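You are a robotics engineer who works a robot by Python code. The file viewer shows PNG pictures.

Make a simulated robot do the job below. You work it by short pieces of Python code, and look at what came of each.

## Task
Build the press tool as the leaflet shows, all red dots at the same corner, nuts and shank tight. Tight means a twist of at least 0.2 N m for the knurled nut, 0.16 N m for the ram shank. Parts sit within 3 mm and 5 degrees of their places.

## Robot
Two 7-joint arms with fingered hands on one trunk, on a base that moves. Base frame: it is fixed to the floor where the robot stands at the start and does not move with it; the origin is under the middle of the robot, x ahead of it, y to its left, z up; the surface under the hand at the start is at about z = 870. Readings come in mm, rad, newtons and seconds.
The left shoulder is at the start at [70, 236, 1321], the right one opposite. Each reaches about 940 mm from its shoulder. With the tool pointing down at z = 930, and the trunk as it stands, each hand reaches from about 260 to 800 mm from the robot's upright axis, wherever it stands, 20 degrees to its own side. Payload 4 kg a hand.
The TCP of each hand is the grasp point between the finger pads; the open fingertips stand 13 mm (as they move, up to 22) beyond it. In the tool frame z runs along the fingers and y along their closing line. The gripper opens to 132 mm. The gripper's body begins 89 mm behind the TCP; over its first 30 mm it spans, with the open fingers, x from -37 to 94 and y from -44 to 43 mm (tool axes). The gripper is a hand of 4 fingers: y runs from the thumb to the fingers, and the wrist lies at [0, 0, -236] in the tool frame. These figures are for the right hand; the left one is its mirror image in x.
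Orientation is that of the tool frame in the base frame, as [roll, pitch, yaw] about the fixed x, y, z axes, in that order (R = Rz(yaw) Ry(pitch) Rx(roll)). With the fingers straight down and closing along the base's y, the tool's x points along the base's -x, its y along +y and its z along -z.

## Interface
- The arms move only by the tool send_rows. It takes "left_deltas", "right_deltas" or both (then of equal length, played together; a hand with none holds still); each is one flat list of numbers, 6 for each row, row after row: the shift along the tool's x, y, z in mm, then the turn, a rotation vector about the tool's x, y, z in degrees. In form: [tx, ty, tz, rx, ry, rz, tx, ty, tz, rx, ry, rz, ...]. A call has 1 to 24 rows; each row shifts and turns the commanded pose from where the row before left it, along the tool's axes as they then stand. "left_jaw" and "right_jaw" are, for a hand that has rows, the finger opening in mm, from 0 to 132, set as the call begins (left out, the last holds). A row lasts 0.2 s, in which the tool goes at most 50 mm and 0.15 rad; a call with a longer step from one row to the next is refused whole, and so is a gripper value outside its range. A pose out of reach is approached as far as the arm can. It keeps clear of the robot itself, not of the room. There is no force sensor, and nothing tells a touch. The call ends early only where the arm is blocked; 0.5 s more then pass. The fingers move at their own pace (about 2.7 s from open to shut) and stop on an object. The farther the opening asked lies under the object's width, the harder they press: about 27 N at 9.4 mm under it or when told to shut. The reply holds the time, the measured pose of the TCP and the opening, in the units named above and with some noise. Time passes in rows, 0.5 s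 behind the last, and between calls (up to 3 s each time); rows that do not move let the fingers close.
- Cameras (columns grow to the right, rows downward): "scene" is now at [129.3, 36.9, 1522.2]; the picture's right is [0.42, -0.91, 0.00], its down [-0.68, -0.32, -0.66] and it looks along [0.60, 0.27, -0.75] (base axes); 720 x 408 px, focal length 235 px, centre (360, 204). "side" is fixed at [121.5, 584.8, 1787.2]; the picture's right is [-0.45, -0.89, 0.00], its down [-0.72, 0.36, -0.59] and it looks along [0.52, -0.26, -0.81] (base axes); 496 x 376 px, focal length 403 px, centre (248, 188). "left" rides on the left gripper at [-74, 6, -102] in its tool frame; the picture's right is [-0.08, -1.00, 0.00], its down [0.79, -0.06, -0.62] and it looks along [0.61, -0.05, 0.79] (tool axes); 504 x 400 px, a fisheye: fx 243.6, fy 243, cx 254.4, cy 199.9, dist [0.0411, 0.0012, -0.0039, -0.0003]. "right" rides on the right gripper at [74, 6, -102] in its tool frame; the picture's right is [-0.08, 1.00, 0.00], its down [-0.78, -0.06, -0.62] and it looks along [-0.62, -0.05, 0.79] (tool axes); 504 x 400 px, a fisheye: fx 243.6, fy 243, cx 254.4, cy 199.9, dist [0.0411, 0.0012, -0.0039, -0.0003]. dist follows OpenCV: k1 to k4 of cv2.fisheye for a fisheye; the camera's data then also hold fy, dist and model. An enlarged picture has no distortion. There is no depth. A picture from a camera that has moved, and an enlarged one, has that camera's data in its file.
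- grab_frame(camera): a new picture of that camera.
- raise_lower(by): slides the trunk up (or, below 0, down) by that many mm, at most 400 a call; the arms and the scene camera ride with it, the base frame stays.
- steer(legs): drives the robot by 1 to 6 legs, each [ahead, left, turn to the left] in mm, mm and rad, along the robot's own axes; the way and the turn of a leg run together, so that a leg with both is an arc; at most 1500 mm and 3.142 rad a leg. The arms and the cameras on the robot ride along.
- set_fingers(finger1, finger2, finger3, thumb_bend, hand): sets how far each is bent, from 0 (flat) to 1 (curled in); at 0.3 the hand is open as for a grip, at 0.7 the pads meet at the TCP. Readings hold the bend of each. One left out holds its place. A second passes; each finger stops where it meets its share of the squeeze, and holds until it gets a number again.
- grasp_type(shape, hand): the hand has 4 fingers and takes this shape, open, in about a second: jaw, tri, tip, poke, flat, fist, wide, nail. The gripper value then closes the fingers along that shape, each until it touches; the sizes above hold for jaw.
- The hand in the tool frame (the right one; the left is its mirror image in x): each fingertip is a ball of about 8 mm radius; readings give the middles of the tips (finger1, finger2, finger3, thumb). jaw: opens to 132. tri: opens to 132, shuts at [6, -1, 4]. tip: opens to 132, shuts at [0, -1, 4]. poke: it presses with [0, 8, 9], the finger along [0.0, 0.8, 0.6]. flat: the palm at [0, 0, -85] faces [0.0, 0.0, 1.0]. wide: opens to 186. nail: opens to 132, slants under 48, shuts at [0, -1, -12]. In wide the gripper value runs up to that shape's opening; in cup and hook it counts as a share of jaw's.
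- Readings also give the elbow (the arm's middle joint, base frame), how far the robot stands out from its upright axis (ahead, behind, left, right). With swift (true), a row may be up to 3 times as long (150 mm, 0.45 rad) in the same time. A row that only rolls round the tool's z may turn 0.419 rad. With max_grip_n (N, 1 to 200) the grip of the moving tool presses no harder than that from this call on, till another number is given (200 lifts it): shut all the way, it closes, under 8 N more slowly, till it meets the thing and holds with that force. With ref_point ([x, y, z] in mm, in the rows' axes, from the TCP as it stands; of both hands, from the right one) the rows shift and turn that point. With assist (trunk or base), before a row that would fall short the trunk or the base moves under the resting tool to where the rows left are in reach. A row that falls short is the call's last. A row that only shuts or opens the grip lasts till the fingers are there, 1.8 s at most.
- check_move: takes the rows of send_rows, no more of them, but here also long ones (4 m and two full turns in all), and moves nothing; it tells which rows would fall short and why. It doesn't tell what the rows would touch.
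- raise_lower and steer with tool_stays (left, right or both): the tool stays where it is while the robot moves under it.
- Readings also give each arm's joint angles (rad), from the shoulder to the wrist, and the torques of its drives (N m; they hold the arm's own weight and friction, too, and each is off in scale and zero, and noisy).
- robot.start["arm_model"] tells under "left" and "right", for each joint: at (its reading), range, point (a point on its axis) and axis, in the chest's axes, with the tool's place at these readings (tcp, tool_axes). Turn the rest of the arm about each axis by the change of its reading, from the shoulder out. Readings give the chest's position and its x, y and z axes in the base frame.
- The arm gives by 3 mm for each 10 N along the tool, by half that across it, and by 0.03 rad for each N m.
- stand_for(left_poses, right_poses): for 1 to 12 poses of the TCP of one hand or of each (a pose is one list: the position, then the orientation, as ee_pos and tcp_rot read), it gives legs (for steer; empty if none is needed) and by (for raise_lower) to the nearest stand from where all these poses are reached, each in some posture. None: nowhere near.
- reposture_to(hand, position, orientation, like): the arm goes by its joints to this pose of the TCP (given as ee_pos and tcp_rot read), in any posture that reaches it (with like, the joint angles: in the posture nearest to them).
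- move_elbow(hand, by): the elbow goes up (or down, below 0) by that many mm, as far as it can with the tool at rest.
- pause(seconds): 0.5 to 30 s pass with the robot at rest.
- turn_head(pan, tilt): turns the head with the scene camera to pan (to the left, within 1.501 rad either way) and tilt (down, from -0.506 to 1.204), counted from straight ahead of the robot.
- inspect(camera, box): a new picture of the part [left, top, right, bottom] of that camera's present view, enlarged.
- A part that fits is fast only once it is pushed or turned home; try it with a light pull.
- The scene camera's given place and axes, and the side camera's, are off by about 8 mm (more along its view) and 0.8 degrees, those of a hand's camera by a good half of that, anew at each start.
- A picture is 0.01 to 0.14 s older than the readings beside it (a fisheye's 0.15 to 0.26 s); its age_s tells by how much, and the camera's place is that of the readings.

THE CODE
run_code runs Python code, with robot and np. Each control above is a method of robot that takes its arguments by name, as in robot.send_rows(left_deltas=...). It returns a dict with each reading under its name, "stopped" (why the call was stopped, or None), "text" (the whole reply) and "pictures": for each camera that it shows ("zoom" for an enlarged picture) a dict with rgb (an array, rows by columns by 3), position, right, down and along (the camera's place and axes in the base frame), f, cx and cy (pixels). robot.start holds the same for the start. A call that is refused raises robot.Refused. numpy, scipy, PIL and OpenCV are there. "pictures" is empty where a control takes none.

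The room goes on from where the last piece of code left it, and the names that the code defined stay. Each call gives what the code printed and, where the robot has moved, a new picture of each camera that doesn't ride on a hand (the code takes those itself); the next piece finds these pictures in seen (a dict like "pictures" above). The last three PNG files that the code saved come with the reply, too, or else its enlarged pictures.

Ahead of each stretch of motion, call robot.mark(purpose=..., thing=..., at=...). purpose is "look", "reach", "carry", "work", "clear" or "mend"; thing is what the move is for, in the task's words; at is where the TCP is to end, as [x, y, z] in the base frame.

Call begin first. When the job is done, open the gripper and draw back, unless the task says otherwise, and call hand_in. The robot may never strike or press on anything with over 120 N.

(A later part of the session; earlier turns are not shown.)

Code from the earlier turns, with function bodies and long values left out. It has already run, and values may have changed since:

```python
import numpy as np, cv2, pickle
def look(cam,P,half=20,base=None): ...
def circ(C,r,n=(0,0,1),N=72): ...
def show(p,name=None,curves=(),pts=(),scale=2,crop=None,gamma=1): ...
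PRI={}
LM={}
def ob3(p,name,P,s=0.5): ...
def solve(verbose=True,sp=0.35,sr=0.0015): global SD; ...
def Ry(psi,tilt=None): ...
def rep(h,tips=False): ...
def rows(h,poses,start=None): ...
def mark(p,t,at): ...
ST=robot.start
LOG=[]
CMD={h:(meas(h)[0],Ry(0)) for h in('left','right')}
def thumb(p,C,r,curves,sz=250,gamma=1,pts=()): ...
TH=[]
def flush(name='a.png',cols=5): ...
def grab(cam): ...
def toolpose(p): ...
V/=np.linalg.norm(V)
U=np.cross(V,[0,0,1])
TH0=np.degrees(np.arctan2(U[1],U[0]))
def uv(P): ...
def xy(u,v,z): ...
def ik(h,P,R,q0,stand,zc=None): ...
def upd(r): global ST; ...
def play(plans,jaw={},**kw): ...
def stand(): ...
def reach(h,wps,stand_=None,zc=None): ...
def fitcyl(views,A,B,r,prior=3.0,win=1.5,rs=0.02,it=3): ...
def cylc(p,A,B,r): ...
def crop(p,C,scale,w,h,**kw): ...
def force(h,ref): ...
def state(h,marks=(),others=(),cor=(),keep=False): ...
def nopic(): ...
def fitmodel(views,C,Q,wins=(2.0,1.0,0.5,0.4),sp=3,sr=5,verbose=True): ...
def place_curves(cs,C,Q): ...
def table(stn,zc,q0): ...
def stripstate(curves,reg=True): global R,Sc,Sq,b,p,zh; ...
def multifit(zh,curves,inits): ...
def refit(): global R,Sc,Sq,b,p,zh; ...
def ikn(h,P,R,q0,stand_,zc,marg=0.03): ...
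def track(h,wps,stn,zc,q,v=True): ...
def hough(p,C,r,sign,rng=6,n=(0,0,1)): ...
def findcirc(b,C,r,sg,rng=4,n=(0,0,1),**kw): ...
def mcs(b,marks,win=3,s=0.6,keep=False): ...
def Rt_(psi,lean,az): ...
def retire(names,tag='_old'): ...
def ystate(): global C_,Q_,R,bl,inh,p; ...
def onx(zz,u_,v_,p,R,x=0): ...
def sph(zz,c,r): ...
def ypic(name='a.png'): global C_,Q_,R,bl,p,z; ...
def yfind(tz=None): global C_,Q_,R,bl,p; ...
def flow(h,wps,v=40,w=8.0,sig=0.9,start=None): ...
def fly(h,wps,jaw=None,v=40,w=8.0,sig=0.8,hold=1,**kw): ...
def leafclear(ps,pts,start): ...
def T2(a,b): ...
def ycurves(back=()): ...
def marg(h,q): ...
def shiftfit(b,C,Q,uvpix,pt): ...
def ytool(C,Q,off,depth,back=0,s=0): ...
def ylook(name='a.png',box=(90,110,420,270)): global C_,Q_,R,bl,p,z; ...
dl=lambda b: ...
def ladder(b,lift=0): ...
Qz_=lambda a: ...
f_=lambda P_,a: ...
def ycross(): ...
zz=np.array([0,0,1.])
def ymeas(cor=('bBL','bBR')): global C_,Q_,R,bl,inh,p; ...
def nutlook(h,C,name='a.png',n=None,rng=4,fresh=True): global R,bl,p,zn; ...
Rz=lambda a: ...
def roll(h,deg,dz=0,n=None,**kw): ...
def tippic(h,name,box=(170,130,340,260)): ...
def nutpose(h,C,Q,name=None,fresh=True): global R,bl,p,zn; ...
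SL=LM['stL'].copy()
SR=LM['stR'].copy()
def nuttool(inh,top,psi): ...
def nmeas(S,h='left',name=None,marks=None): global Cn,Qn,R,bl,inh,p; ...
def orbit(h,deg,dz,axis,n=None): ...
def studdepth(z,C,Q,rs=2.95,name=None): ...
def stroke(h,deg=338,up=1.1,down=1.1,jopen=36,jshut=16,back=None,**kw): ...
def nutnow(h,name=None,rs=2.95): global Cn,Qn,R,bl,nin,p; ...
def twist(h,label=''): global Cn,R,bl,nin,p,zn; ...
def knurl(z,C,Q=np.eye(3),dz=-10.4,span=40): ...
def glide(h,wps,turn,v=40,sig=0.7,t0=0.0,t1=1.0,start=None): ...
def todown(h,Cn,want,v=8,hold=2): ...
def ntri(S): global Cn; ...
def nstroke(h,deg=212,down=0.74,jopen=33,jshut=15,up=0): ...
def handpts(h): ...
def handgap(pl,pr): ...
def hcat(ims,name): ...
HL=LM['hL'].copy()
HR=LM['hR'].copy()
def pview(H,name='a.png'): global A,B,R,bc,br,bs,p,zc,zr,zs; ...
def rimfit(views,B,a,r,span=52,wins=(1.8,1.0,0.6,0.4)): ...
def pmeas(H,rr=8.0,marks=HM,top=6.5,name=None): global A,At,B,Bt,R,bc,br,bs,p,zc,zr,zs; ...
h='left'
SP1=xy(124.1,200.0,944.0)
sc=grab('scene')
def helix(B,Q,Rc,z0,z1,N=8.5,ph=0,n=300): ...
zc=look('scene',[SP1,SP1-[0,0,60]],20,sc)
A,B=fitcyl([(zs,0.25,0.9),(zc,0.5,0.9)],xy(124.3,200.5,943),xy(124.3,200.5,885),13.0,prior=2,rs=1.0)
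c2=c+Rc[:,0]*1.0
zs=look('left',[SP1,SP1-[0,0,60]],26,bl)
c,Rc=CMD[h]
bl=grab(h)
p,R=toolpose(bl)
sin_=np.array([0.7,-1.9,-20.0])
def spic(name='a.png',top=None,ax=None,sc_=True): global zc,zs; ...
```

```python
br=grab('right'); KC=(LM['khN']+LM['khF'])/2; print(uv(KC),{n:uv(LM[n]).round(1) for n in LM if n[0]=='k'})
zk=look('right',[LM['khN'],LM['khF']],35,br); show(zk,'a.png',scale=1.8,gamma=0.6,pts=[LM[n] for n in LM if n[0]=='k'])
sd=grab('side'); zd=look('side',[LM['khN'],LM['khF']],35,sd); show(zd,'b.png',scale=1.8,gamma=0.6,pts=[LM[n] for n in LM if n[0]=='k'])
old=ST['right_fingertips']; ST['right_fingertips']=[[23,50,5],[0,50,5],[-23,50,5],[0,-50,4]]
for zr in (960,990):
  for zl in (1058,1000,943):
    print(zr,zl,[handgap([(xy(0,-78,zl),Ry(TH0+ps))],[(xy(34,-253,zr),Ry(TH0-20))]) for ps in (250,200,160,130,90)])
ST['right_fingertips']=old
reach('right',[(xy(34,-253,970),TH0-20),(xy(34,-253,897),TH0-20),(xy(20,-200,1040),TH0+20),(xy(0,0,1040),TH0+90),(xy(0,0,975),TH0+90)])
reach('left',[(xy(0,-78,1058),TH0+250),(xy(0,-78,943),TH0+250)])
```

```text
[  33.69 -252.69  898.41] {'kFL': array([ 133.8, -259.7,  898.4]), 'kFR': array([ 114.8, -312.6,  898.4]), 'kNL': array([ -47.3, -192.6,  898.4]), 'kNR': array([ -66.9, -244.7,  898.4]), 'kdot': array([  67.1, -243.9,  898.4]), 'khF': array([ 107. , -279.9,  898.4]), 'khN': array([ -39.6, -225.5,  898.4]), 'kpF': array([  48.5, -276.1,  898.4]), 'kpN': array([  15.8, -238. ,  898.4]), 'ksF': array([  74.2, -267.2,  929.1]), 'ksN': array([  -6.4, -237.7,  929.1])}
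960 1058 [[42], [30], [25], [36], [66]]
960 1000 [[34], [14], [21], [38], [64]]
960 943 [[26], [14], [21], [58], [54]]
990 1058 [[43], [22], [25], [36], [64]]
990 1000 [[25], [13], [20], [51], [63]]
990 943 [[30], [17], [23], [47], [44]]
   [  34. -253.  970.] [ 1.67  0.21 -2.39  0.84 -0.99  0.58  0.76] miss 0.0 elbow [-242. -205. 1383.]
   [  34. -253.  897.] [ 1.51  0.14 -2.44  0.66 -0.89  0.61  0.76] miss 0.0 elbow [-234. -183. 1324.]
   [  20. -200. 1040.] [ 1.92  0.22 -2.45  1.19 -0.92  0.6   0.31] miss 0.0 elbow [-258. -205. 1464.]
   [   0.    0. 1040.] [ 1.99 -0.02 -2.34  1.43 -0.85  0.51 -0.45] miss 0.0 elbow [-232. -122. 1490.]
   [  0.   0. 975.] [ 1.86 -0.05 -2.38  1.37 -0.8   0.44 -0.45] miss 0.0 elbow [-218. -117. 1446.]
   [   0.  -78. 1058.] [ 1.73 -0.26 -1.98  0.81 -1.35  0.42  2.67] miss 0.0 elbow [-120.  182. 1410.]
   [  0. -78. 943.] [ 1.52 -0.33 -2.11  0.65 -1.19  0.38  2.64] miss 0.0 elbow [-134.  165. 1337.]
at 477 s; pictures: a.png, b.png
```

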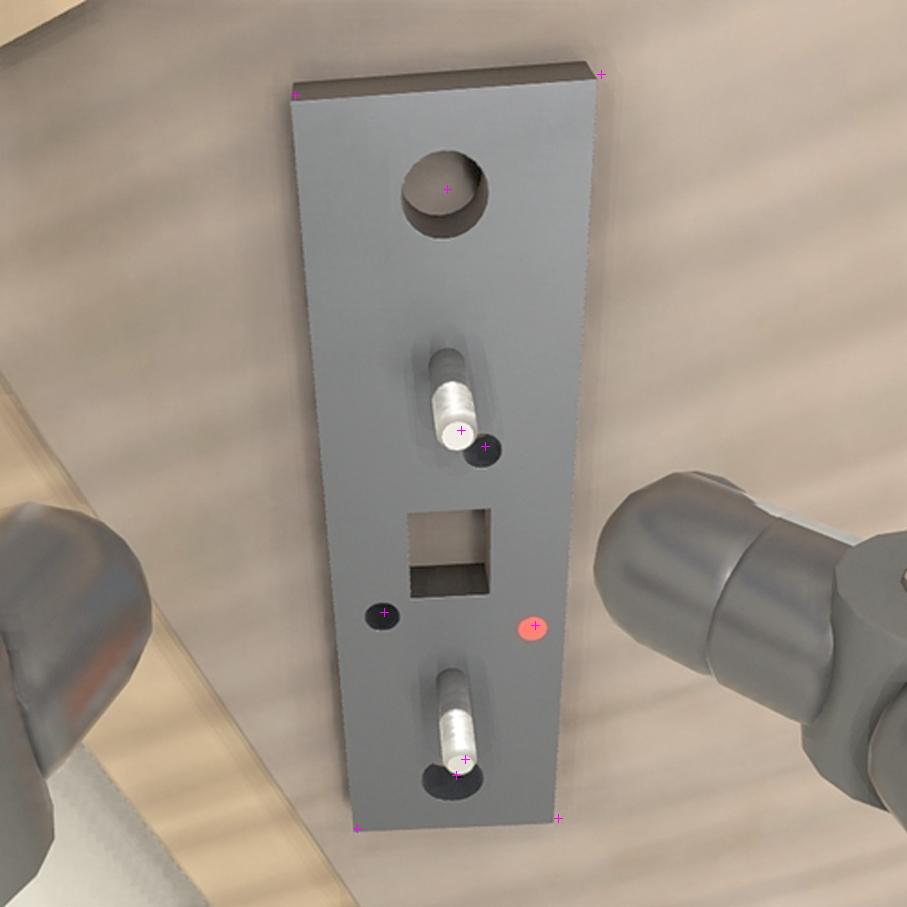

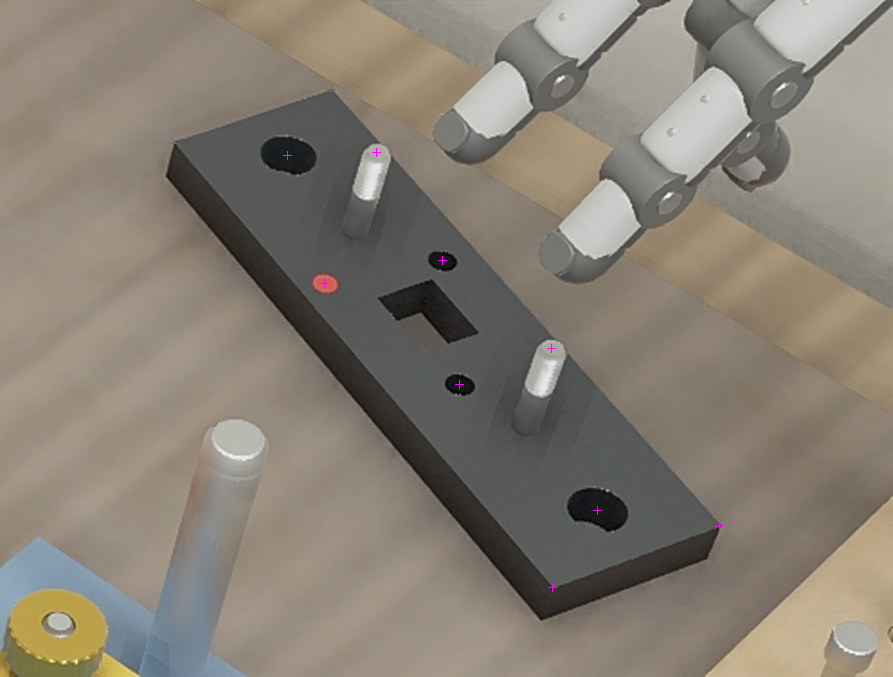

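```python
for n,r,sg in [('khN',8.3,0),('khF',8.3,0),('kpN',4.1,1),('kpF',4.1,1),('kdot',3.4,0),('ksN',2.95,-1),('ksF',2.95,-1)]:
    z,C2,r2,inl=findcirc(br,LM[n],r,sg,3); print(n,uv(C2).round(2),round(r2,2),round(inl,2))
    if inl>0.7: ob3(z,n,C2,0.6)
    TH.append(thumb(z,C2,r2,[circ(C2,r2)],sz=150,gamma=0.6))
flush('a.png',7); solve(False)
print({n:uv(LM[n]).round(1) for n in LM if n[0]=='k'})
print(robot.start['arm_model']['left']['range'])
pl=flow('left',[(xy(120,185,1010),None),(xy(75,60,1064),None),(xy(2,-78,1066),None)],v=40,sig=0.8)
pr=flow('right',[(xy(20,-253,1015),None),(xy(34,-253,975),Ry(TH0-20.3))],v=20,sig=0.8)
old=ST['right_fingertips']; ST['right_fingertips']=[[23,74,5],[0,74,5],[-23,74,5],[0,-76,4]]; print(len(pl),len(pr),handgap(pl,pr)); ST['right_fingertips']=old
print([uv(q).round().tolist() for q,_ in pl])
```

```text
khN [ -38.77 -226.41  898.41] 8.41 1.0
khF [ 107.71 -281.22  898.41] 8.37 0.78
kpN [  16.42 -239.05  898.41] 4.3 0.84
kpF [  49.35 -277.05  898.41] 4.29 1.0
kdot [  67.82 -244.89  898.41] 3.46 1.0
ksN [  -5.65 -238.7   929.11] 2.98 1.0
ksF [  75.29 -268.97  929.11] 2.99 0.94
{'kFL': array([ 133.9, -259.9,  898.3]), 'kFR': array([ 114.9, -312.8,  898.3]), 'kNL': array([ -47.2, -192.7,  898.3]), 'kNR': array([ -66.9, -244.8,  898.3]), 'kdot': array([  67.1, -244. ,  898.3]), 'khF': array([ 106.9, -280.2,  898.3]), 'khN': array([ -39.5, -225.6,  898.3]), 'kpF': array([  48.6, -276.1,  898.3]), 'kpN': array([  15.7, -238.2,  898.3]), 'ksF': array([  74.8, -268.1,  928.6]), 'ksN': array([  -6.2, -238. ,  928.7])}
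[[-1.15192, 2.96706], [-0.40143, 2.56563], [-2.56563, 2.56563], [0.03491, 2.51327], [-1.46608, 1.46608], [-2.00713, 2.00713], [-3.00197, 3.00197]]
12 10 [281, 272, 252, 223, 192, 168, 149, 113, 80, 54, 42, 41]
[[127.0, 198.0, 965.0], [124.0, 192.0, 983.0], [117.0, 174.0, 1008.0], [105.0, 145.0, 1027.0], [93.0, 110.0, 1042.0], [80.0, 76.0, 1056.0], [65.0, 42.0, 1063.0], [47.0, 7.0, 1065.0], [29.0, -27.0, 1065.0], [12.0, -58.0, 1066.0], [3.0, -75.0, 1066.0], [2.0, -78.0, 1066.0]]
at 477 s; pictures: a.png
```

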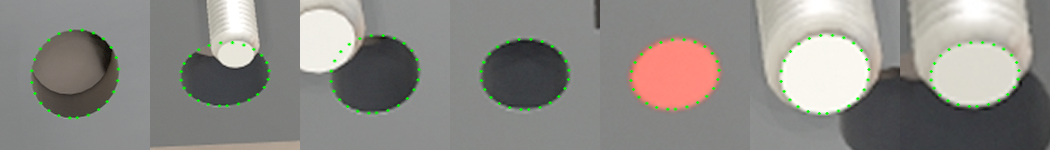

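```python
upd(robot.grasp_type(shape='jaw',hand='right'))
mark('carry','spring',xy(0,-78.05,1060))
play({'left':pl+[pl[-1]]*2,'right':pr},{'right':84}); rep('left',True); rep('right',True)
bl=grab(h); p,R=toolpose(bl)
LM['pR']=xy(0.1,-78.05,1005.5) if 'pR' not in LM else LM['pR']; print([n for n in LM])
show(bl,'b.png',scale=2,curves=[circ(xy(0.1,-78.05,1005.5),6.45)],pts=[SL,SR]); spic()
```

```text
left t 481.5 pos [ 673.7    9.1 1061.7] yaw -91.65 tilt [ 0.17 -0.21] | meas-cmd [ 0.15 -1.89 -4.3 ] [ 0.25 -0.32  0.25] | w 19.7 q [ 1.75 -0.25 -1.99  0.87 -1.32  0.43  2.72]
  tips [[-23.8, 78.5, 2.7], [0.3, 16.0, -10.9], [22.7, 85.8, -0.4], [0.3, -21.5, -12.9]] bend [0.26, 0.71, 0.18, 0.51]
right t 481.5 pos [ 759.9 -145.8  976.6] yaw -1.98 tilt [-0.27 -0.16] | meas-cmd [ 1.57 -0.38  1.6 ] [-0.27 -0.16  0.22] | w 82.3 q [ 1.63  0.24 -2.19  0.79 -1.15  0.45  0.62]
  tips [[22.9, 50.2, 5.6], [-0.1, 49.4, 4.9], [-23.0, 49.6, 6.1], [-0.3, -51.0, 3.9]] bend [0.45, 0.45, 0.45, 0.46]
['N1', 'N2', 'N3', 'N4', 'bBL', 'bBR', 'bFL', 'bFR', 'd1', 'd2', 'dhL', 'dhR', 'die1', 'die2', 'die3', 'die4', 'diedot', 'diep1', 'diep2', 'g1', 'g2', 'gc1', 'gc2', 'gdot', 'gs', 'hL', 'hR', 'kFL', 'kFR', 'kNL', 'kNR', 'kdot', 'khF', 'khN', 'kpF', 'kpN', 'ksF', 'ksN', 'p1', 'p2', 'pu1', 'pu2', 'rBL', 'rFL', 's1a', 's1b', 's2a', 's2b', 'shank', 'sp1', 'sp2', 'stL', 'stR', 'y1', 'y2', 'y3', 'y4', 'ydot', 'yp1', 'yp2', 'bFLb', 'bFRb', 'gc2b', 'rFLb', 'stLf', 'stRf', 'y1_old', 'y2_old', 'y3_old', 'y4_old', 'ydot_old', 'yp1_old', 'yp2_old', 'Ydot', 'pR']
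at 482 s; pictures: scene, side, b.png, a.png
```

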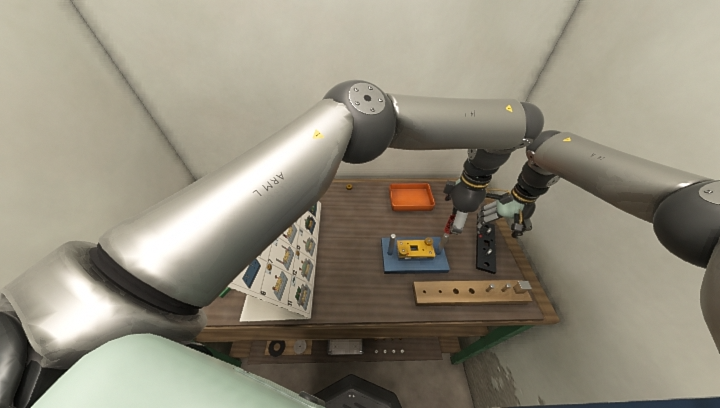

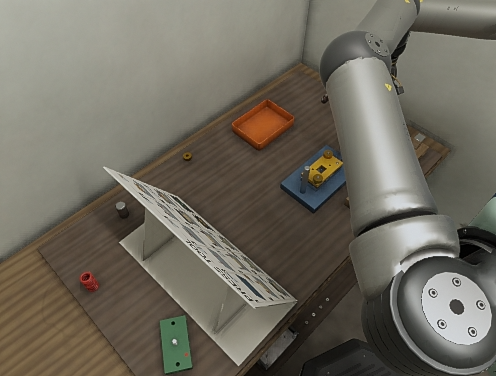

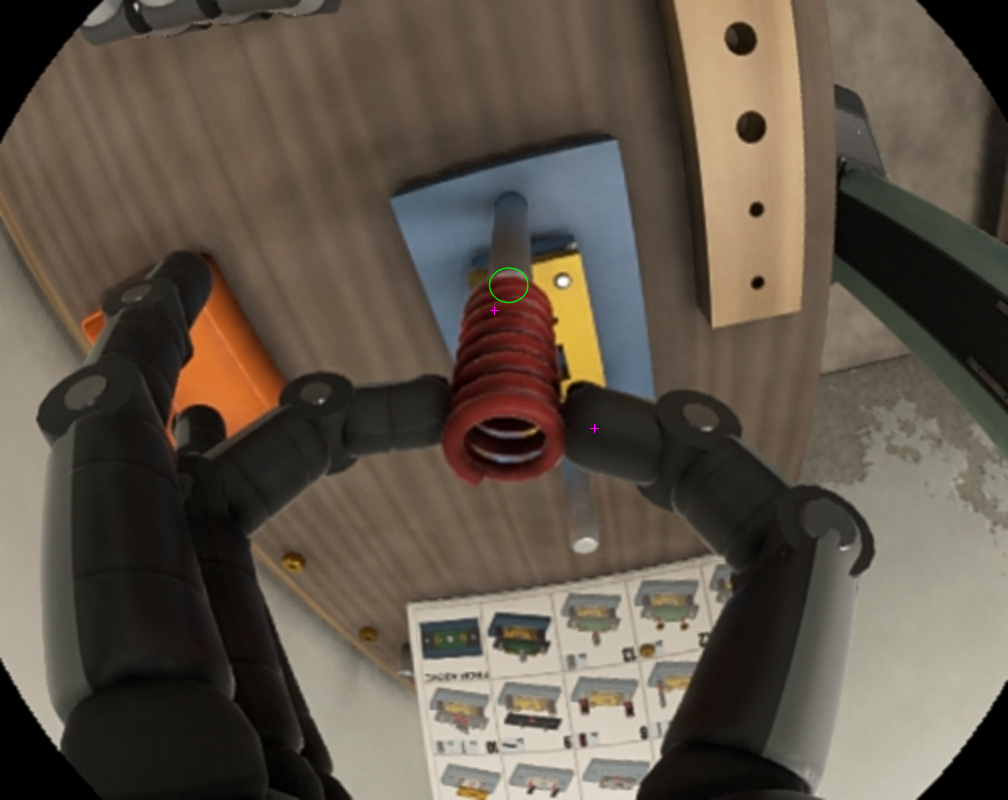

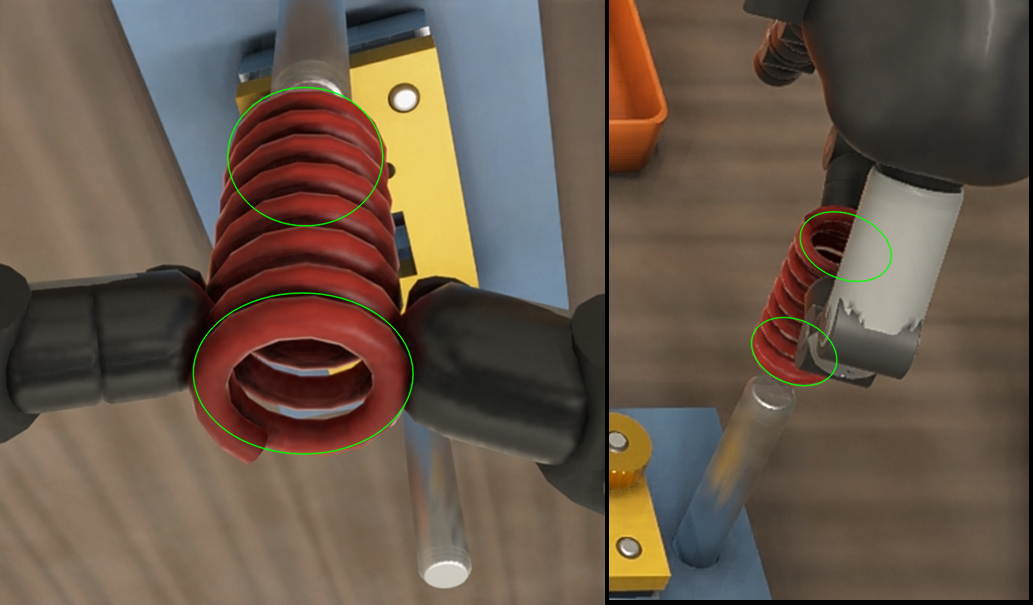

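```python
LM['pL']=xy(-0.1,77.9,1005.5); LM['pR']=xy(0.1,-78.05,1005.5)
PRI['pL']=(LM['pL'].copy(),0.15); PRI['pR']=(LM['pR'].copy(),0.15)
PM=[('pL',6.45,-1),('pR',6.45,-1)]
b,p,R=state(h,[PM[0]],cor=('bFR','bBR'),keep=True); bl=b
T=p+R@sin_; B=T+R[:,2]*54
zs=look(h,[T,B],26,bl); zp=look(h,[LM['pR'],HR],14,bl); zc=look('scene',[T,B,HR],20)
A1,B1=fitcyl([(zs,0.35,0.92)],T,B,13.2,prior=1.0,rs=0.3); print('spring',uv(A1),uv(B1),R.T@(A1-p),R.T@(B1-p))
A2,B2=fitcyl([(zp,0.1,0.95)],LM['pR'],HR,8,prior=1.0,rs=0.3); print('pillar (hand)',uv(A2),uv(B2))
A3,B3=fitcyl([(zc,0.1,0.95)],LM['pR'],HR,8,prior=1.0,rs=0.3); print('pillar (scene)',uv(A3),uv(B3))
A4,B4=fitcyl([(zc,0.1,0.95,(0,))],T,B,13.2,prior=1.0,rs=0.01); print('spring (scene)',uv(A4),uv(B4))
A4,B4=fitcyl([(zc,0.1,0.95,(1,))],T,B,13.2,prior=1.0,rs=0.01); print('spring (scene)',uv(A4),uv(B4))
flush('b.png')
hcat([show(zp,None,scale=1.3,curves=cylc(zp,LM['pR'],HR,8)+[circ(HR,8),circ(LM['pR'],6.45)]),crop(zc,B,2,500,800,curves=cylc(zc,T,B,13.2)+cylc(zc,LM['pR'],HR,8)+[circ(LM['pR'],6.45)])],'a.png')
```

```text
left pL(-0.9,0.5)
left bFR(-0.9,0.3) bBR(-0.8,0.7)
true [ 674.38    8.7  1061.62] uv [   2.08  -80.43 1061.62] true-read [ 0.68 -0.4  -0.08] rot [-0.26 -0.09  0.07] cam [-69.01   3.   -94.17]
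cyl r 13.10 res [-0.3  0.3 -0.3  0.3] score [0.74 0.92]
spring [   0.76  -78.26 1081.69] [   0.15  -79.76 1027.57] [  1.57  -1.87 -20.08] [ 0.03 -2.23 34.04]
cyl r 7.98 res [ 0.1 -0.2  0.1 -0.1] score [0.85 0.9 ]
pillar (hand) [   0.18  -78.39 1005.5 ] [  0.36 -77.83 906.27]
cyl r 7.92 res [ 0.3 -0.4  0.3 -0.5] score [0.77 0.38]
pillar (scene) [   0.06  -78.05 1005.5 ] [  0.24 -77.82 906.27]
cyl r 13.20 res [ 0.2 -0.1] score [0.92]
spring (scene) [   0.79  -78.48 1081.61] [   0.55  -79.47 1027.61]
cyl r 13.20 res [-0.2 -0.2] score [0.22]
spring (scene) [   0.87  -78.46 1081.64] [   1.19  -78.51 1027.6 ]
at 482 s; pictures: b.png, a.png
```

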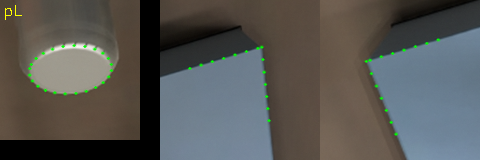

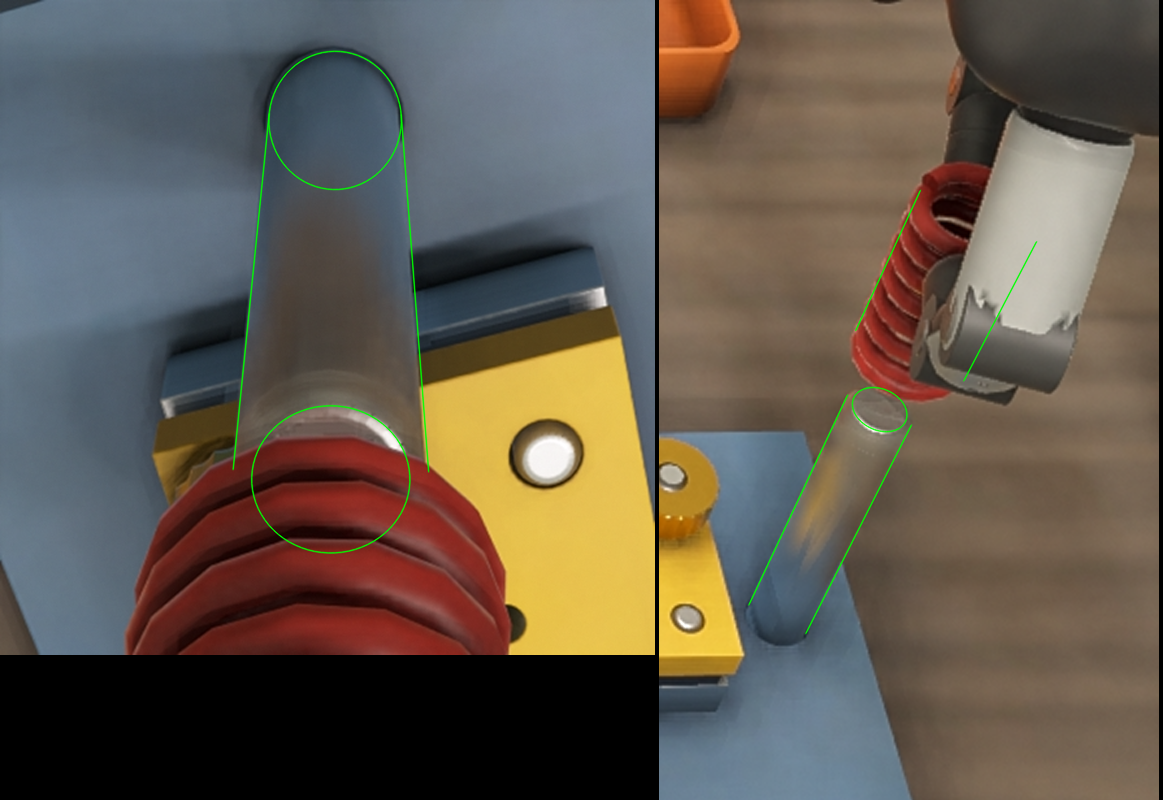

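```python
c,Rc=CMD[h]; d=-0.3*U+1.2*V; ref=LOG[-1]
mark('carry','spring',xy(1.8,-79.2,944))
play({h:[(c+d-zz*k,Rc) for k in (6,13,18,23,28,34,36,36)]}); rep(h,True); print(force(h,ref))
b,p,R=state(h,[PM[0]],cor=('bFR','bBR')); bl=b; spic()
```

```text
left t 483.2 pos [ 673.6   11.1 1025.1] yaw -91.65 tilt [ 0.17 -0.21] | meas-cmd [ 0.71 -0.93 -4.9 ] [ 0.25 -0.32  0.25] | w 19.4 q [ 1.68 -0.24 -2.    0.86 -1.28  0.38  2.72]
  tips [[-23.8, 78.5, 2.7], [0.3, 16.0, -10.9], [23.2, 78.5, 3.9], [0.4, -21.3, -13.0]] bend [0.26, 0.71, 0.26, 0.51]
[-0.74 -0.34  0.12]
left ~pL(1.9,-2.0)
left bFR(1.6,-0.2) bBR(1.2,-0.3)
true [ 672.44   11.24 1025.57] uv [   1.02  -77.42 1025.57] true-read [-1.16  0.14  0.47] rot [-0.12 -0.03  0.  ] cam [-69.01   2.96 -94.19]
at 483 s; pictures: scene, side, a.png
```

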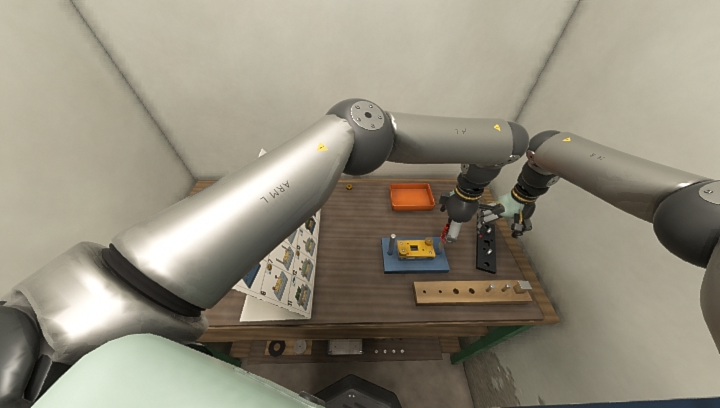

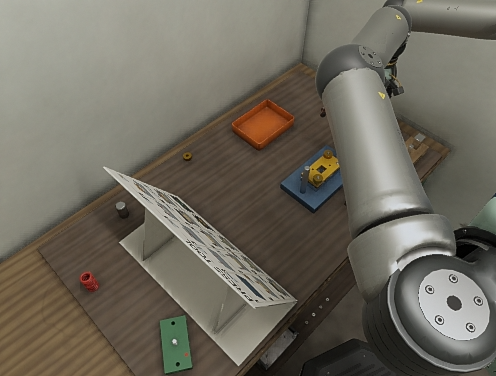

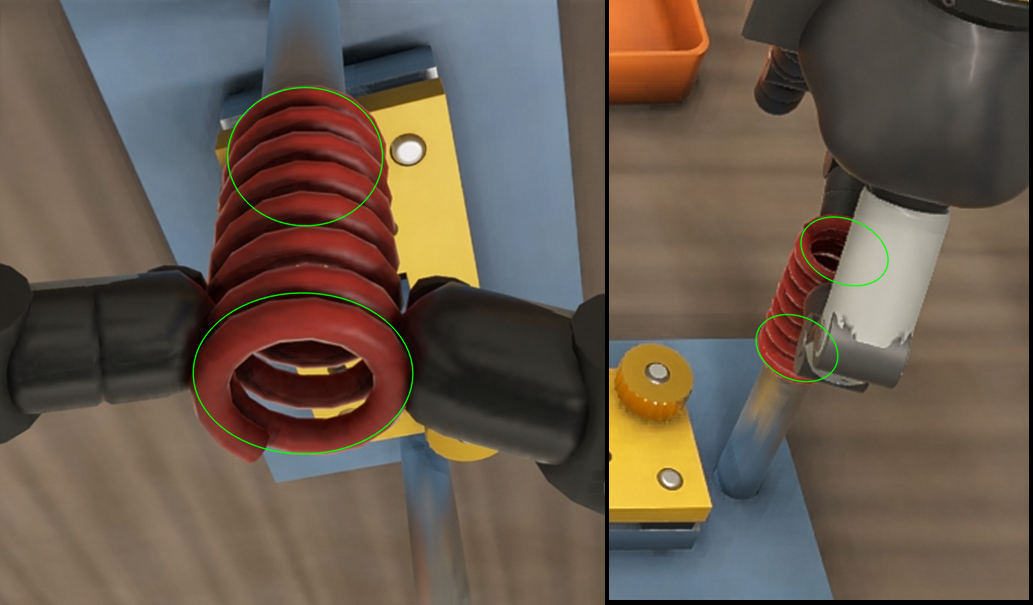

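```python
c,Rc=CMD[h]; d=0.2*U-0.7*V; ref=LOG[-1]
play({h:[(c+d-zz*k,Rc) for k in (8,22,38,54,68,77,81,82,82,82)]}); rep(h,True); print(force(h,ref))
b,p,R=state(h,[],cor=('bFR','bBR')); bl=b; spic()
```

```text
left t 485.4 pos [673.1  11.5 943.4] yaw -91.65 tilt [ 0.17 -0.21] | meas-cmd [-0.2   0.07 -4.6 ] [ 0.25 -0.32  0.25] | w 19.8 q [ 1.52 -0.3  -2.09  0.69 -1.2   0.34  2.67]
  tips [[-23.8, 78.5, 2.7], [0.3, 16.0, -10.9], [23.2, 78.5, 3.9], [0.0, -21.9, -12.9]] bend [0.26, 0.71, 0.26, 0.51]
[-0.57 -0.92 -3.77]
left 
left bFR(-1.3,0.7) bBR(-0.7,1.2)
true [674.04  10.88 942.74] uv [  2.43 -78.26 942.74] true-read [ 0.94 -0.62 -0.66] rot [-0.22 -0.01  0.03] cam [-69.04   3.   -94.15]
at 485 s; pictures: scene, side, a.png
```

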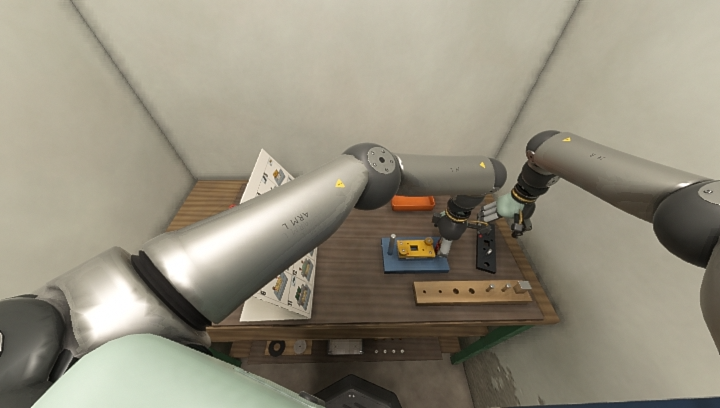

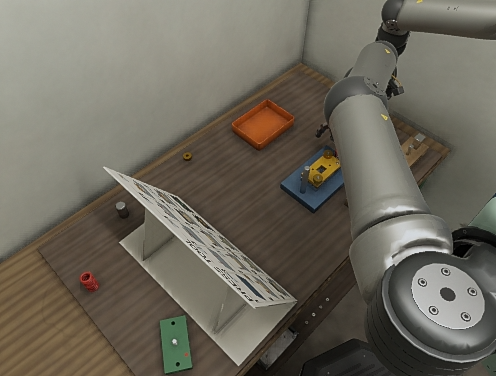

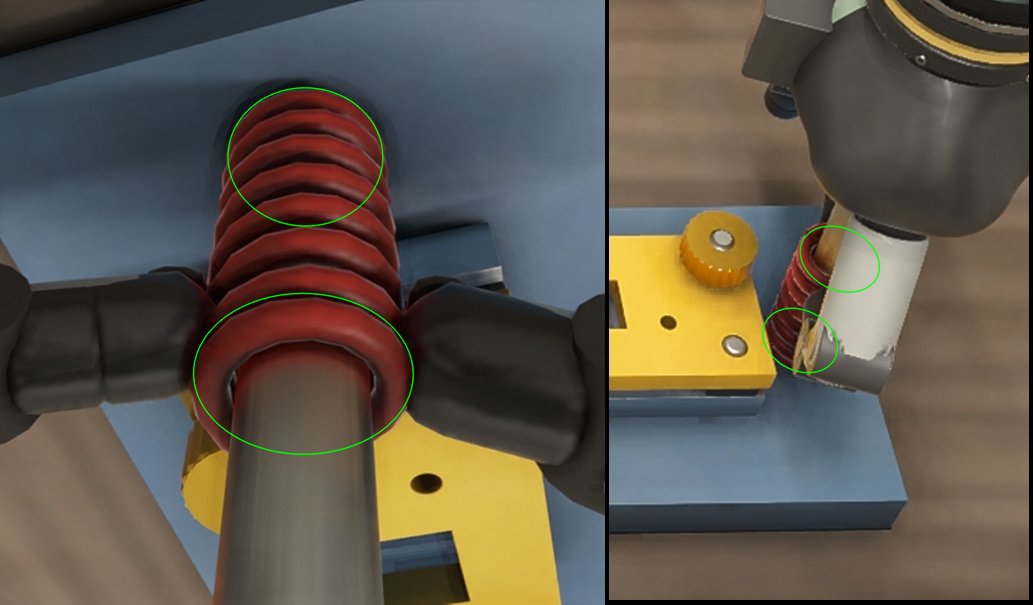

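```python
print(ST['chest position'],stand())
for u_ in (-120,-60,0,60,120):
    print(u_); reach('left',[(xy(u_,300,1150),TH0+200),(xy(u_,468,1215),TH0+200),(xy(u_,560,1200),TH0+200)])
print(uv(LM['sp2']))
reach('left',[(xy(171.7,625,1000),TH0+200),(xy(171.7,625,921),TH0+200)])
sd=grab('side'); zd=look('side',[LM['sp2'],LM['sp2']-[0,0,58]],25,sd); show(zd,'a.png',scale=1.5,curves=[circ(xy(171.7,625.1,941),13.1),circ(xy(171.7,625.1,887),13.1)])
```

```text
[82.9, 119.5, 1372.8] [-530.3   208.43  -20.22]
-120
   [-120.  300. 1150.] [ 2.14  0.95 -1.86  2.47 -1.42  0.34  2.2 ] miss 0.0 elbow [-110.  586. 1488.]
   [-120.  468. 1215.] [ 2.93  1.03 -2.55  2.49 -1.45  0.57  1.85] miss 52.4 elbow [-223.  652. 1557.]
   [-120.  560. 1200.] [ 2.76  0.92 -2.55  2.49 -1.45  0.48  1.9 ] miss 132.4 elbow [-194.  618. 1571.]
-60
   [ -60.  300. 1150.] [ 2.15  0.93 -1.96  2.26 -1.42  0.32  1.99] miss 0.0 elbow [-108.  581. 1490.]
   [ -60.  468. 1215.] [ 2.8   1.04 -2.55  2.28 -1.45  0.47  1.68] miss 51.0 elbow [-202.  648. 1543.]
   [ -60.  560. 1200.] [ 2.6   1.13 -2.55  2.11 -1.45  0.32  1.49] miss 130.8 elbow [-179.  656. 1499.]
0
   [  -0.  300. 1150.] [ 2.14  0.88 -2.02  2.04 -1.42  0.32  1.8 ] miss 0.0 elbow [-100.  567. 1492.]
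   [   0.  468. 1215.] [ 2.7   1.07 -2.55  2.03 -1.45  0.43  1.44] miss 35.6 elbow [-188.  648. 1526.]
   [   0.  560. 1200.] [ 2.57  1.21 -2.55  1.8  -1.45  0.31  1.15] miss 98.8 elbow [-184.  671. 1474.]
60
   [  60.  300. 1150.] [ 2.15  0.79 -2.13  1.8  -1.36  0.36  1.63] miss 0.0 elbow [ -92.  541. 1503.]
   [  60.  468. 1215.] [ 2.62  1.03 -2.55  1.8  -1.45  0.45  1.25] miss 11.1 elbow [-174.  634. 1529.]
   [  60.  560. 1200.] [ 2.56  1.19 -2.55  1.63 -1.45  0.32  1.01] miss 60.0 elbow [-180.  665. 1481.]
120
   [ 120.  300. 1150.] [ 2.16  0.67 -2.27  1.54 -1.28  0.46  1.49] miss 0.0 elbow [ -82.  502. 1515.]
   [ 120.  468. 1215.] [ 2.46  0.91 -2.5   1.51 -1.45  0.51  1.09] miss 0.0 elbow [-141.  594. 1535.]
   [ 120.  560. 1200.] [ 2.49  1.08 -2.55  1.43 -1.45  0.39  0.89] miss 23.1 elbow [-162.  641. 1498.]
[171.7  625.13 944.06]
   [ 172.  625. 1000.] [ 1.87  1.03 -2.44  1.01 -1.11  0.44  0.72] miss 0.0 elbow [-104.  608. 1407.]
   [172. 625. 921.] [ 1.63  0.98 -2.4   0.91 -0.93  0.47  0.78] miss 0.0 elbow [ -91.  591. 1362.]
at 485 s; pictures: a.png
```

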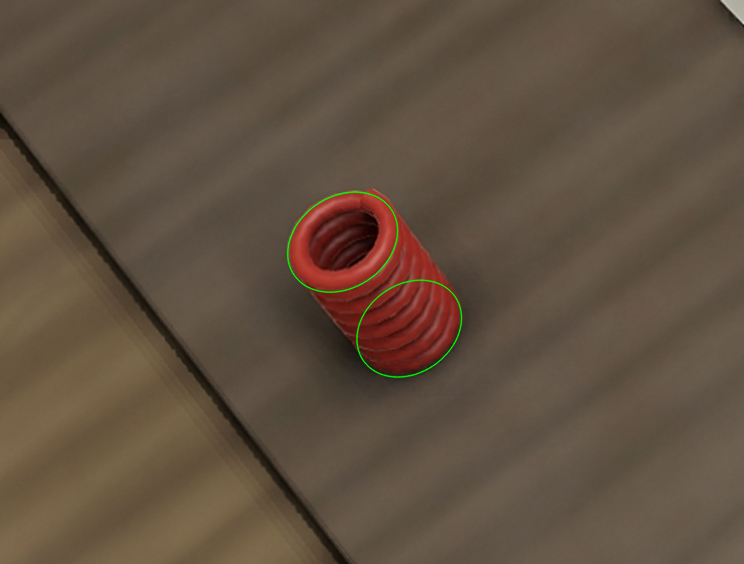

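```python
def leafgap(ps,S,start):
    "least gap of tool-frame spheres to the leaflet sheet along a path"
    out=[];prev=start
    for q,Q in ps:
        d=[]
        for f in (0.33,0.66,1):
            X=np.array([uv(f*(q+Q@t[:3])+(1-f)*(prev[0]+prev[1]@t[:3])) for t in S]); k=np.clip((X[:,0]+191)/419,0,1)
            A=np.stack([310+11*k,884+0*k],1);B=np.stack([462+10*k,1151+0*k],1);t=np.clip(((X[:,1:]-A)*(B-A)).sum(1)/((B-A)**2).sum(1),0,1)
            du=np.maximum(np.maximum(-191-X[:,0],X[:,0]-232),0);d.append((np.hypot(np.linalg.norm(X[:,1:]-A-t[:,None]*(B-A),axis=1),du)-S[:,3]).min())
        out.append(int(min(d)));prev=(q,Q)
    return out
def ikpath(h,ps,st=None,zc=None,q=None):
    q=np.array(ST[h+'_joint angles']) if q is None else q; s=stand() if st is None else st; zc=zc or ST['chest position'][2]; out=[]
    for P,Q in ps:
        q,e=ik(h,P,Q,q,s,zc); out.append((round(e,1),round(float(marg(h,q).min()),2),int(marg(h,q).argmin())+1))
    print(out); return q
SPR=np.array([[0.5,-2,z,14] for z in(-10,10,24)],float)
c,Rc=CMD[h]
wout=[(c+zz*95,None,25),(xy(40,0,1085),None),(xy(130,300,1150),None),(xy(165,430,1202),None),(xy(172,510,1202),None),(xy(175,575,1140),None),(xy(175,618,1060),None),(xy(172.5,625.5,962),None,28)]
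po=flow(h,wout,v=44,sig=0.7); print(len(po),leafgap(po,handpts(h),CMD[h])); q=ikpath(h,po)
print([uv(a).round().tolist() for a,_ in po[:7]])
st=(xy(172.5,625.5,926),Rc)
pb=flow(h,[(xy(174,620,1060),None,30),(xy(175,570,1150),None),(xy(172,512,1218),None),(xy(165,425,1222),None),(xy(110,270,1150),None),(xy(2,78,1068),None)],v=36,sig=0.7,start=st)
print(len(pb),leafgap(pb,np.r_[handpts(h),SPR],st)); ikpath(h,pb,q=q); nopic()
```

```text
29 [374, 377, 384, 392, 399, 390, 369, 342, 312, 282, 251, 220, 190, 159, 130, 103, 79, 58, 41, 33, 18, 23, 45, 47, 48, 55, 67, 80, 87]
[(np.float64(0.0), 0.08, 2), (np.float64(0.0), 0.09, 2), (np.float64(0.0), 0.11, 2), (np.float64(0.0), 0.13, 2), (np.float64(0.0), 0.15, 5), (np.float64(0.0), 0.13, 5), (np.float64(0.0), 0.12, 5), (np.float64(0.0), 0.1, 5), (np.float64(0.0), 0.1, 5), (np.float64(0.0), 0.09, 5), (np.float64(0.0), 0.08, 5), (np.float64(0.0), 0.06, 5), (np.float64(0.0), 0.04, 5), (np.float64(0.0), 0.02, 5), (np.float64(0.0), 0.02, 5), (np.float64(0.0), 0.02, 5), (np.float64(0.0), 0.02, 5), (np.float64(0.0), 0.02, 5), (np.float64(0.0), 0.02, 5), (np.float64(0.0), 0.02, 5), (np.float64(0.0), 0.05, 3), (np.float64(0.0), 0.02, 3), (np.float64(0.0), 0.02, 3), (np.float64(0.0), 0.02, 3), (np.float64(0.0), 0.03, 3), (np.float64(0.0), 0.04, 3), (np.float64(0.0), 0.05, 3), (np.float64(0.0), 0.06, 3), (np.float64(0.0), 0.06, 3)]
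[[2.0, -78.0, 951.0], [2.0, -78.0, 966.0], [2.0, -78.0, 990.0], [2.0, -78.0, 1015.0], [5.0, -72.0, 1039.0], [17.0, -47.0, 1059.0], [33.0, -12.0, 1077.0]]
27 [104, 95, 80, 64, 54, 50, 48, 49, 34, 26, 29, 33, 30, 36, 55, 75, 94, 113, 132, 151, 170, 188, 207, 225, 244, 260, 268]
[(np.float64(0.0), 0.08, 3), (np.float64(0.0), 0.07, 3), (np.float64(0.0), 0.06, 3), (np.float64(0.0), 0.04, 3), (np.float64(0.0), 0.03, 3), (np.float64(0.0), 0.02, 3), (np.float64(0.0), 0.02, 3), (np.float64(0.0), 0.03, 3), (np.float64(0.0), 0.04, 3), (np.float64(0.0), 0.03, 5), (np.float64(0.0), 0.02, 5), (np.float64(0.0), 0.02, 5), (np.float64(0.0), 0.02, 5), (np.float64(0.0), 0.04, 5), (np.float64(0.0), 0.07, 5), (np.float64(0.0), 0.1, 5), (np.float64(0.0), 0.13, 5), (np.float64(0.0), 0.16, 5), (np.float64(0.0), 0.19, 5), (np.float64(0.0), 0.21, 5), (np.float64(0.0), 0.23, 5), (np.float64(0.0), 0.25, 5), (np.float64(0.0), 0.25, 7), (np.float64(0.0), 0.19, 7), (np.float64(0.0), 0.13, 7), (np.float64(0.0), 0.1, 7), (np.float64(0.0), 0.1, 7)]
at 485 s; pictures: n.png
```

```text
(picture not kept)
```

```python
wout=[(c+zz*95,None,25),(xy(40,0,1085),None),(xy(130,300,1150),None),(xy(165,430,1205),None),(xy(174,522,1205),None),(xy(176,585,1135),None),(xy(175,620,1055),None),(xy(172.5,625.5,962),None,28)]
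po=flow(h,wout,v=44,sig=0.7); print(len(po),leafgap(po,handpts(h),CMD[h]))
sel=po[3:12:4]+po[14:25]+[po[-1]]+pb[4:15:2]+[pb[20],pb[-1]]; print(len(sel))
print(robot.check_move(left_deltas=rows(h,sel))['text']); nopic()
```

```text
29 [374, 377, 384, 392, 399, 389, 368, 341, 311, 280, 249, 218, 188, 157, 128, 102, 79, 58, 44, 38, 26, 28, 47, 49, 49, 55, 67, 80, 87]
23
every row is in reach
left fingertips at the last pose, as now bent (base frame): [[701.0, 132.0, 1060.0], [640.0, 157.0, 1074.0], [703.0, 178.0, 1059.0], [602.0, 158.0, 1075.0]]
at 485 s; pictures: scene, side, n.png
```

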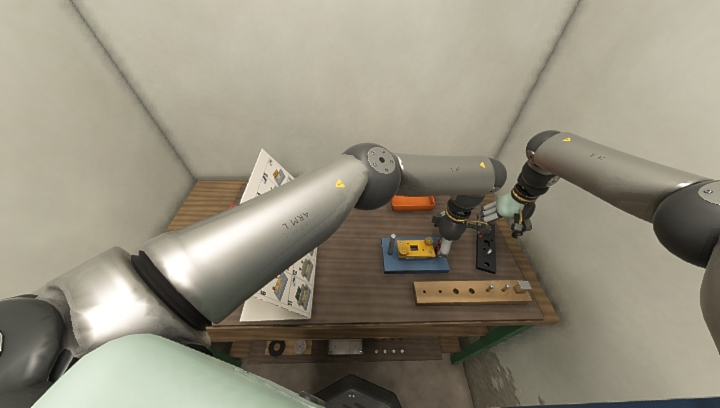

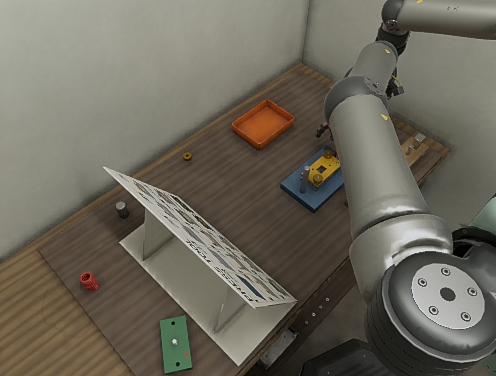

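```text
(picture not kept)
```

```python
c,Rc=CMD[h]; mark('clear','spring',po[4][0])
play({h:[(c,Rc)]*3+po[:5]},{h:36},max_grip_n=200); print(ST['left_gripper_width'],ST['left_fingertips'])
mark('reach','spring',xy(171.7,625.1,921))
play({h:po[5:]}); rep(h,True)
bl=grab(h); p,R=toolpose(bl); SP2=xy(171.7,625.1,941)
zs=look(h,[SP2,SP2-[0,0,56]],22,bl); show(zs,'a.png',scale=1.5,curves=[circ(SP2,13.1),circ(SP2-[0,0,54],13.1)])
```

```text
36.0 [[-23.2, 101.2, -12.1], [0.4, 26.7, -10.3], [22.5, 102.3, -12.7], [1.0, -27.6, -12.4]]
left t 494.4 pos [612.7 732.2 955.9] yaw -91.65 tilt [ 0.11 -0.21] | meas-cmd [-4.38 -0.45 -6.1 ] [ 0.19 -0.31  0.25] | w 36.0 q [ 1.67  1.11 -2.15  1.01 -1.16  0.29  1.54]
  tips [[-23.2, 101.2, -12.1], [0.4, 26.7, -10.3], [22.5, 102.3, -12.7], [1.0, -27.6, -12.4]] bend [0.01, 0.64, 0.01, 0.46]
at 494 s; pictures: scene, side, a.png
```

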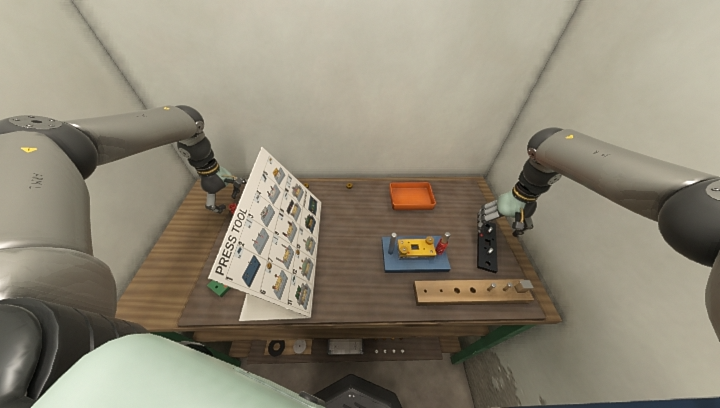

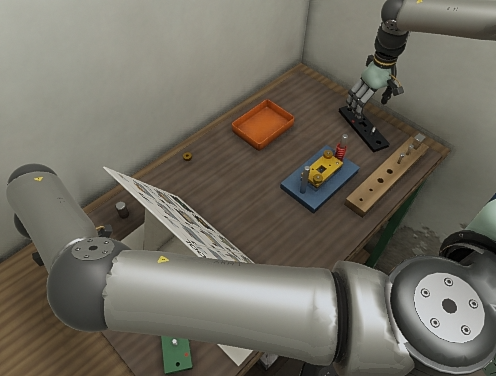

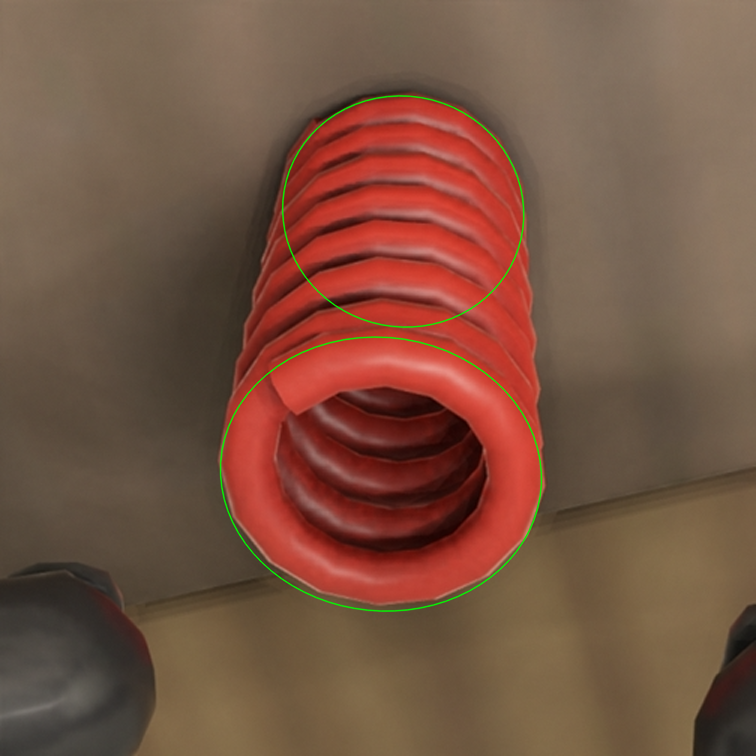

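```python
SP2=xy(171.6,624.8,941)
todown(h,SP2,[0.5,-1.2,-20.5],v=12,hold=2)
bl=grab(h); p,R=toolpose(bl); print('spring in tool',R.T@(SP2-p))
Tq=p+R@np.array([0.5,-1.2,-20.0]); Tq[2]=941
zs=look(h,[SP2,SP2-[0,0,56]],26,bl); show(zs,'a.png',scale=1.5,curves=[circ(Tq,13.1),circ(Tq-[0,0,54],13.1)])
```

```text
left t 495.9 pos [618.8 730.5 922.2] yaw -91.59 tilt [-0.22  0.38] | meas-cmd [-3.21 -1.12 -4.4 ] [-0.17 -0.08  0.31] | w 36.0 q [ 1.55  1.04 -2.14  0.91 -1.09  0.34  1.54]
spring in tool [  1.06  -2.52 -18.79]
at 496 s; pictures: scene, side, a.png
```

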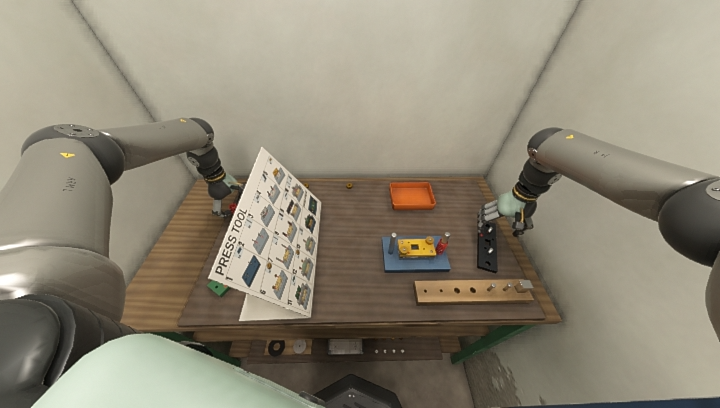

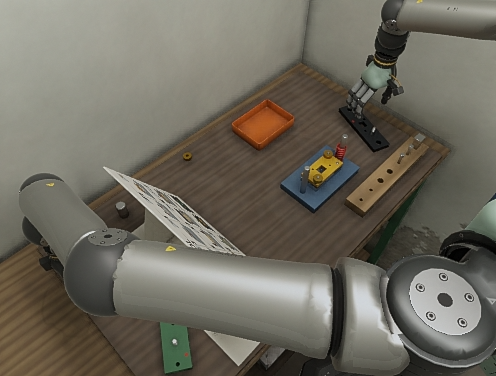

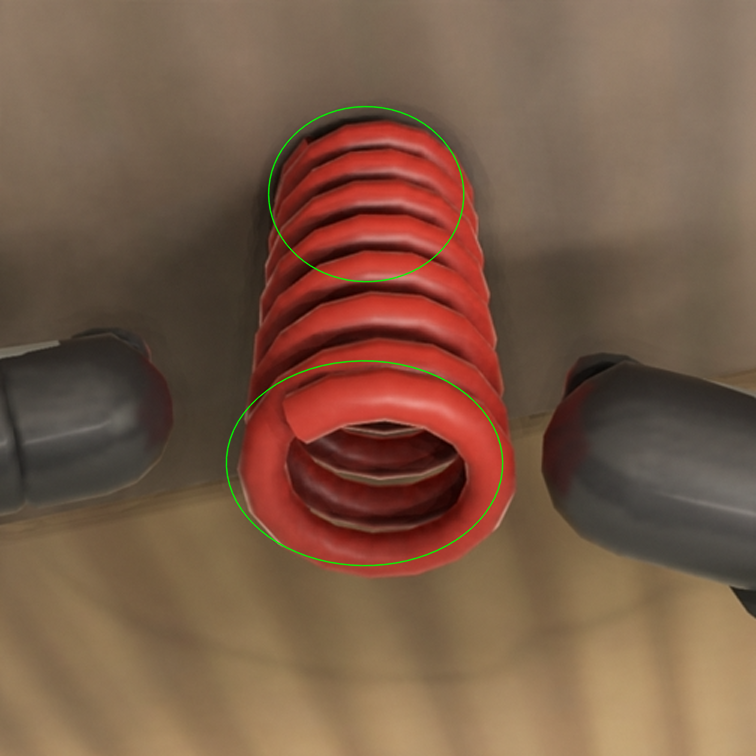

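```python
c,Rc=CMD[h]; c2=c+Rc@np.array([1.2,-1.0,1.5])
play({h:[(c2,Rc)]*8},{h:0},max_grip_n=8); rep(h,True)
mark('carry','spring',xy(2,78,1062))
c,Rc=CMD[h]; play({h:[(c+zz*d,Rc) for d in (4,12,22,32,36,36)]}); rep(h,True)
bl=grab(h); p,R=toolpose(bl); spic(sc_=False)
```

```text
left t 498.0 pos [616.8 730.1 920.6] yaw -91.59 tilt [-0.22  0.38] | meas-cmd [-4.24 -2.75 -4.51] [-0.17 -0.08  0.31] | w 21.9 q [ 1.55  1.04 -2.14  0.91 -1.09  0.34  1.54]
  tips [[-23.1, 85.6, 0.1], [0.1, 17.0, -10.3], [21.9, 80.3, 2.1], [0.6, -21.9, -13.1]] bend [0.19, 0.7, 0.24, 0.51]
left t 499.4 pos [615.9 731.9 956.6] yaw -91.59 tilt [-0.22  0.38] | meas-cmd [-5.14 -0.95 -4.51] [-0.17 -0.08  0.31] | w 21.8 q [ 1.64  1.09 -2.13  0.96 -1.18  0.3   1.51]
  tips [[-23.0, 78.0, 4.0], [0.1, 17.0, -10.3], [23.1, 79.0, 3.8], [0.6, -21.9, -13.1]] bend [0.26, 0.7, 0.26, 0.51]
at 499 s; pictures: scene, side, a.png
```

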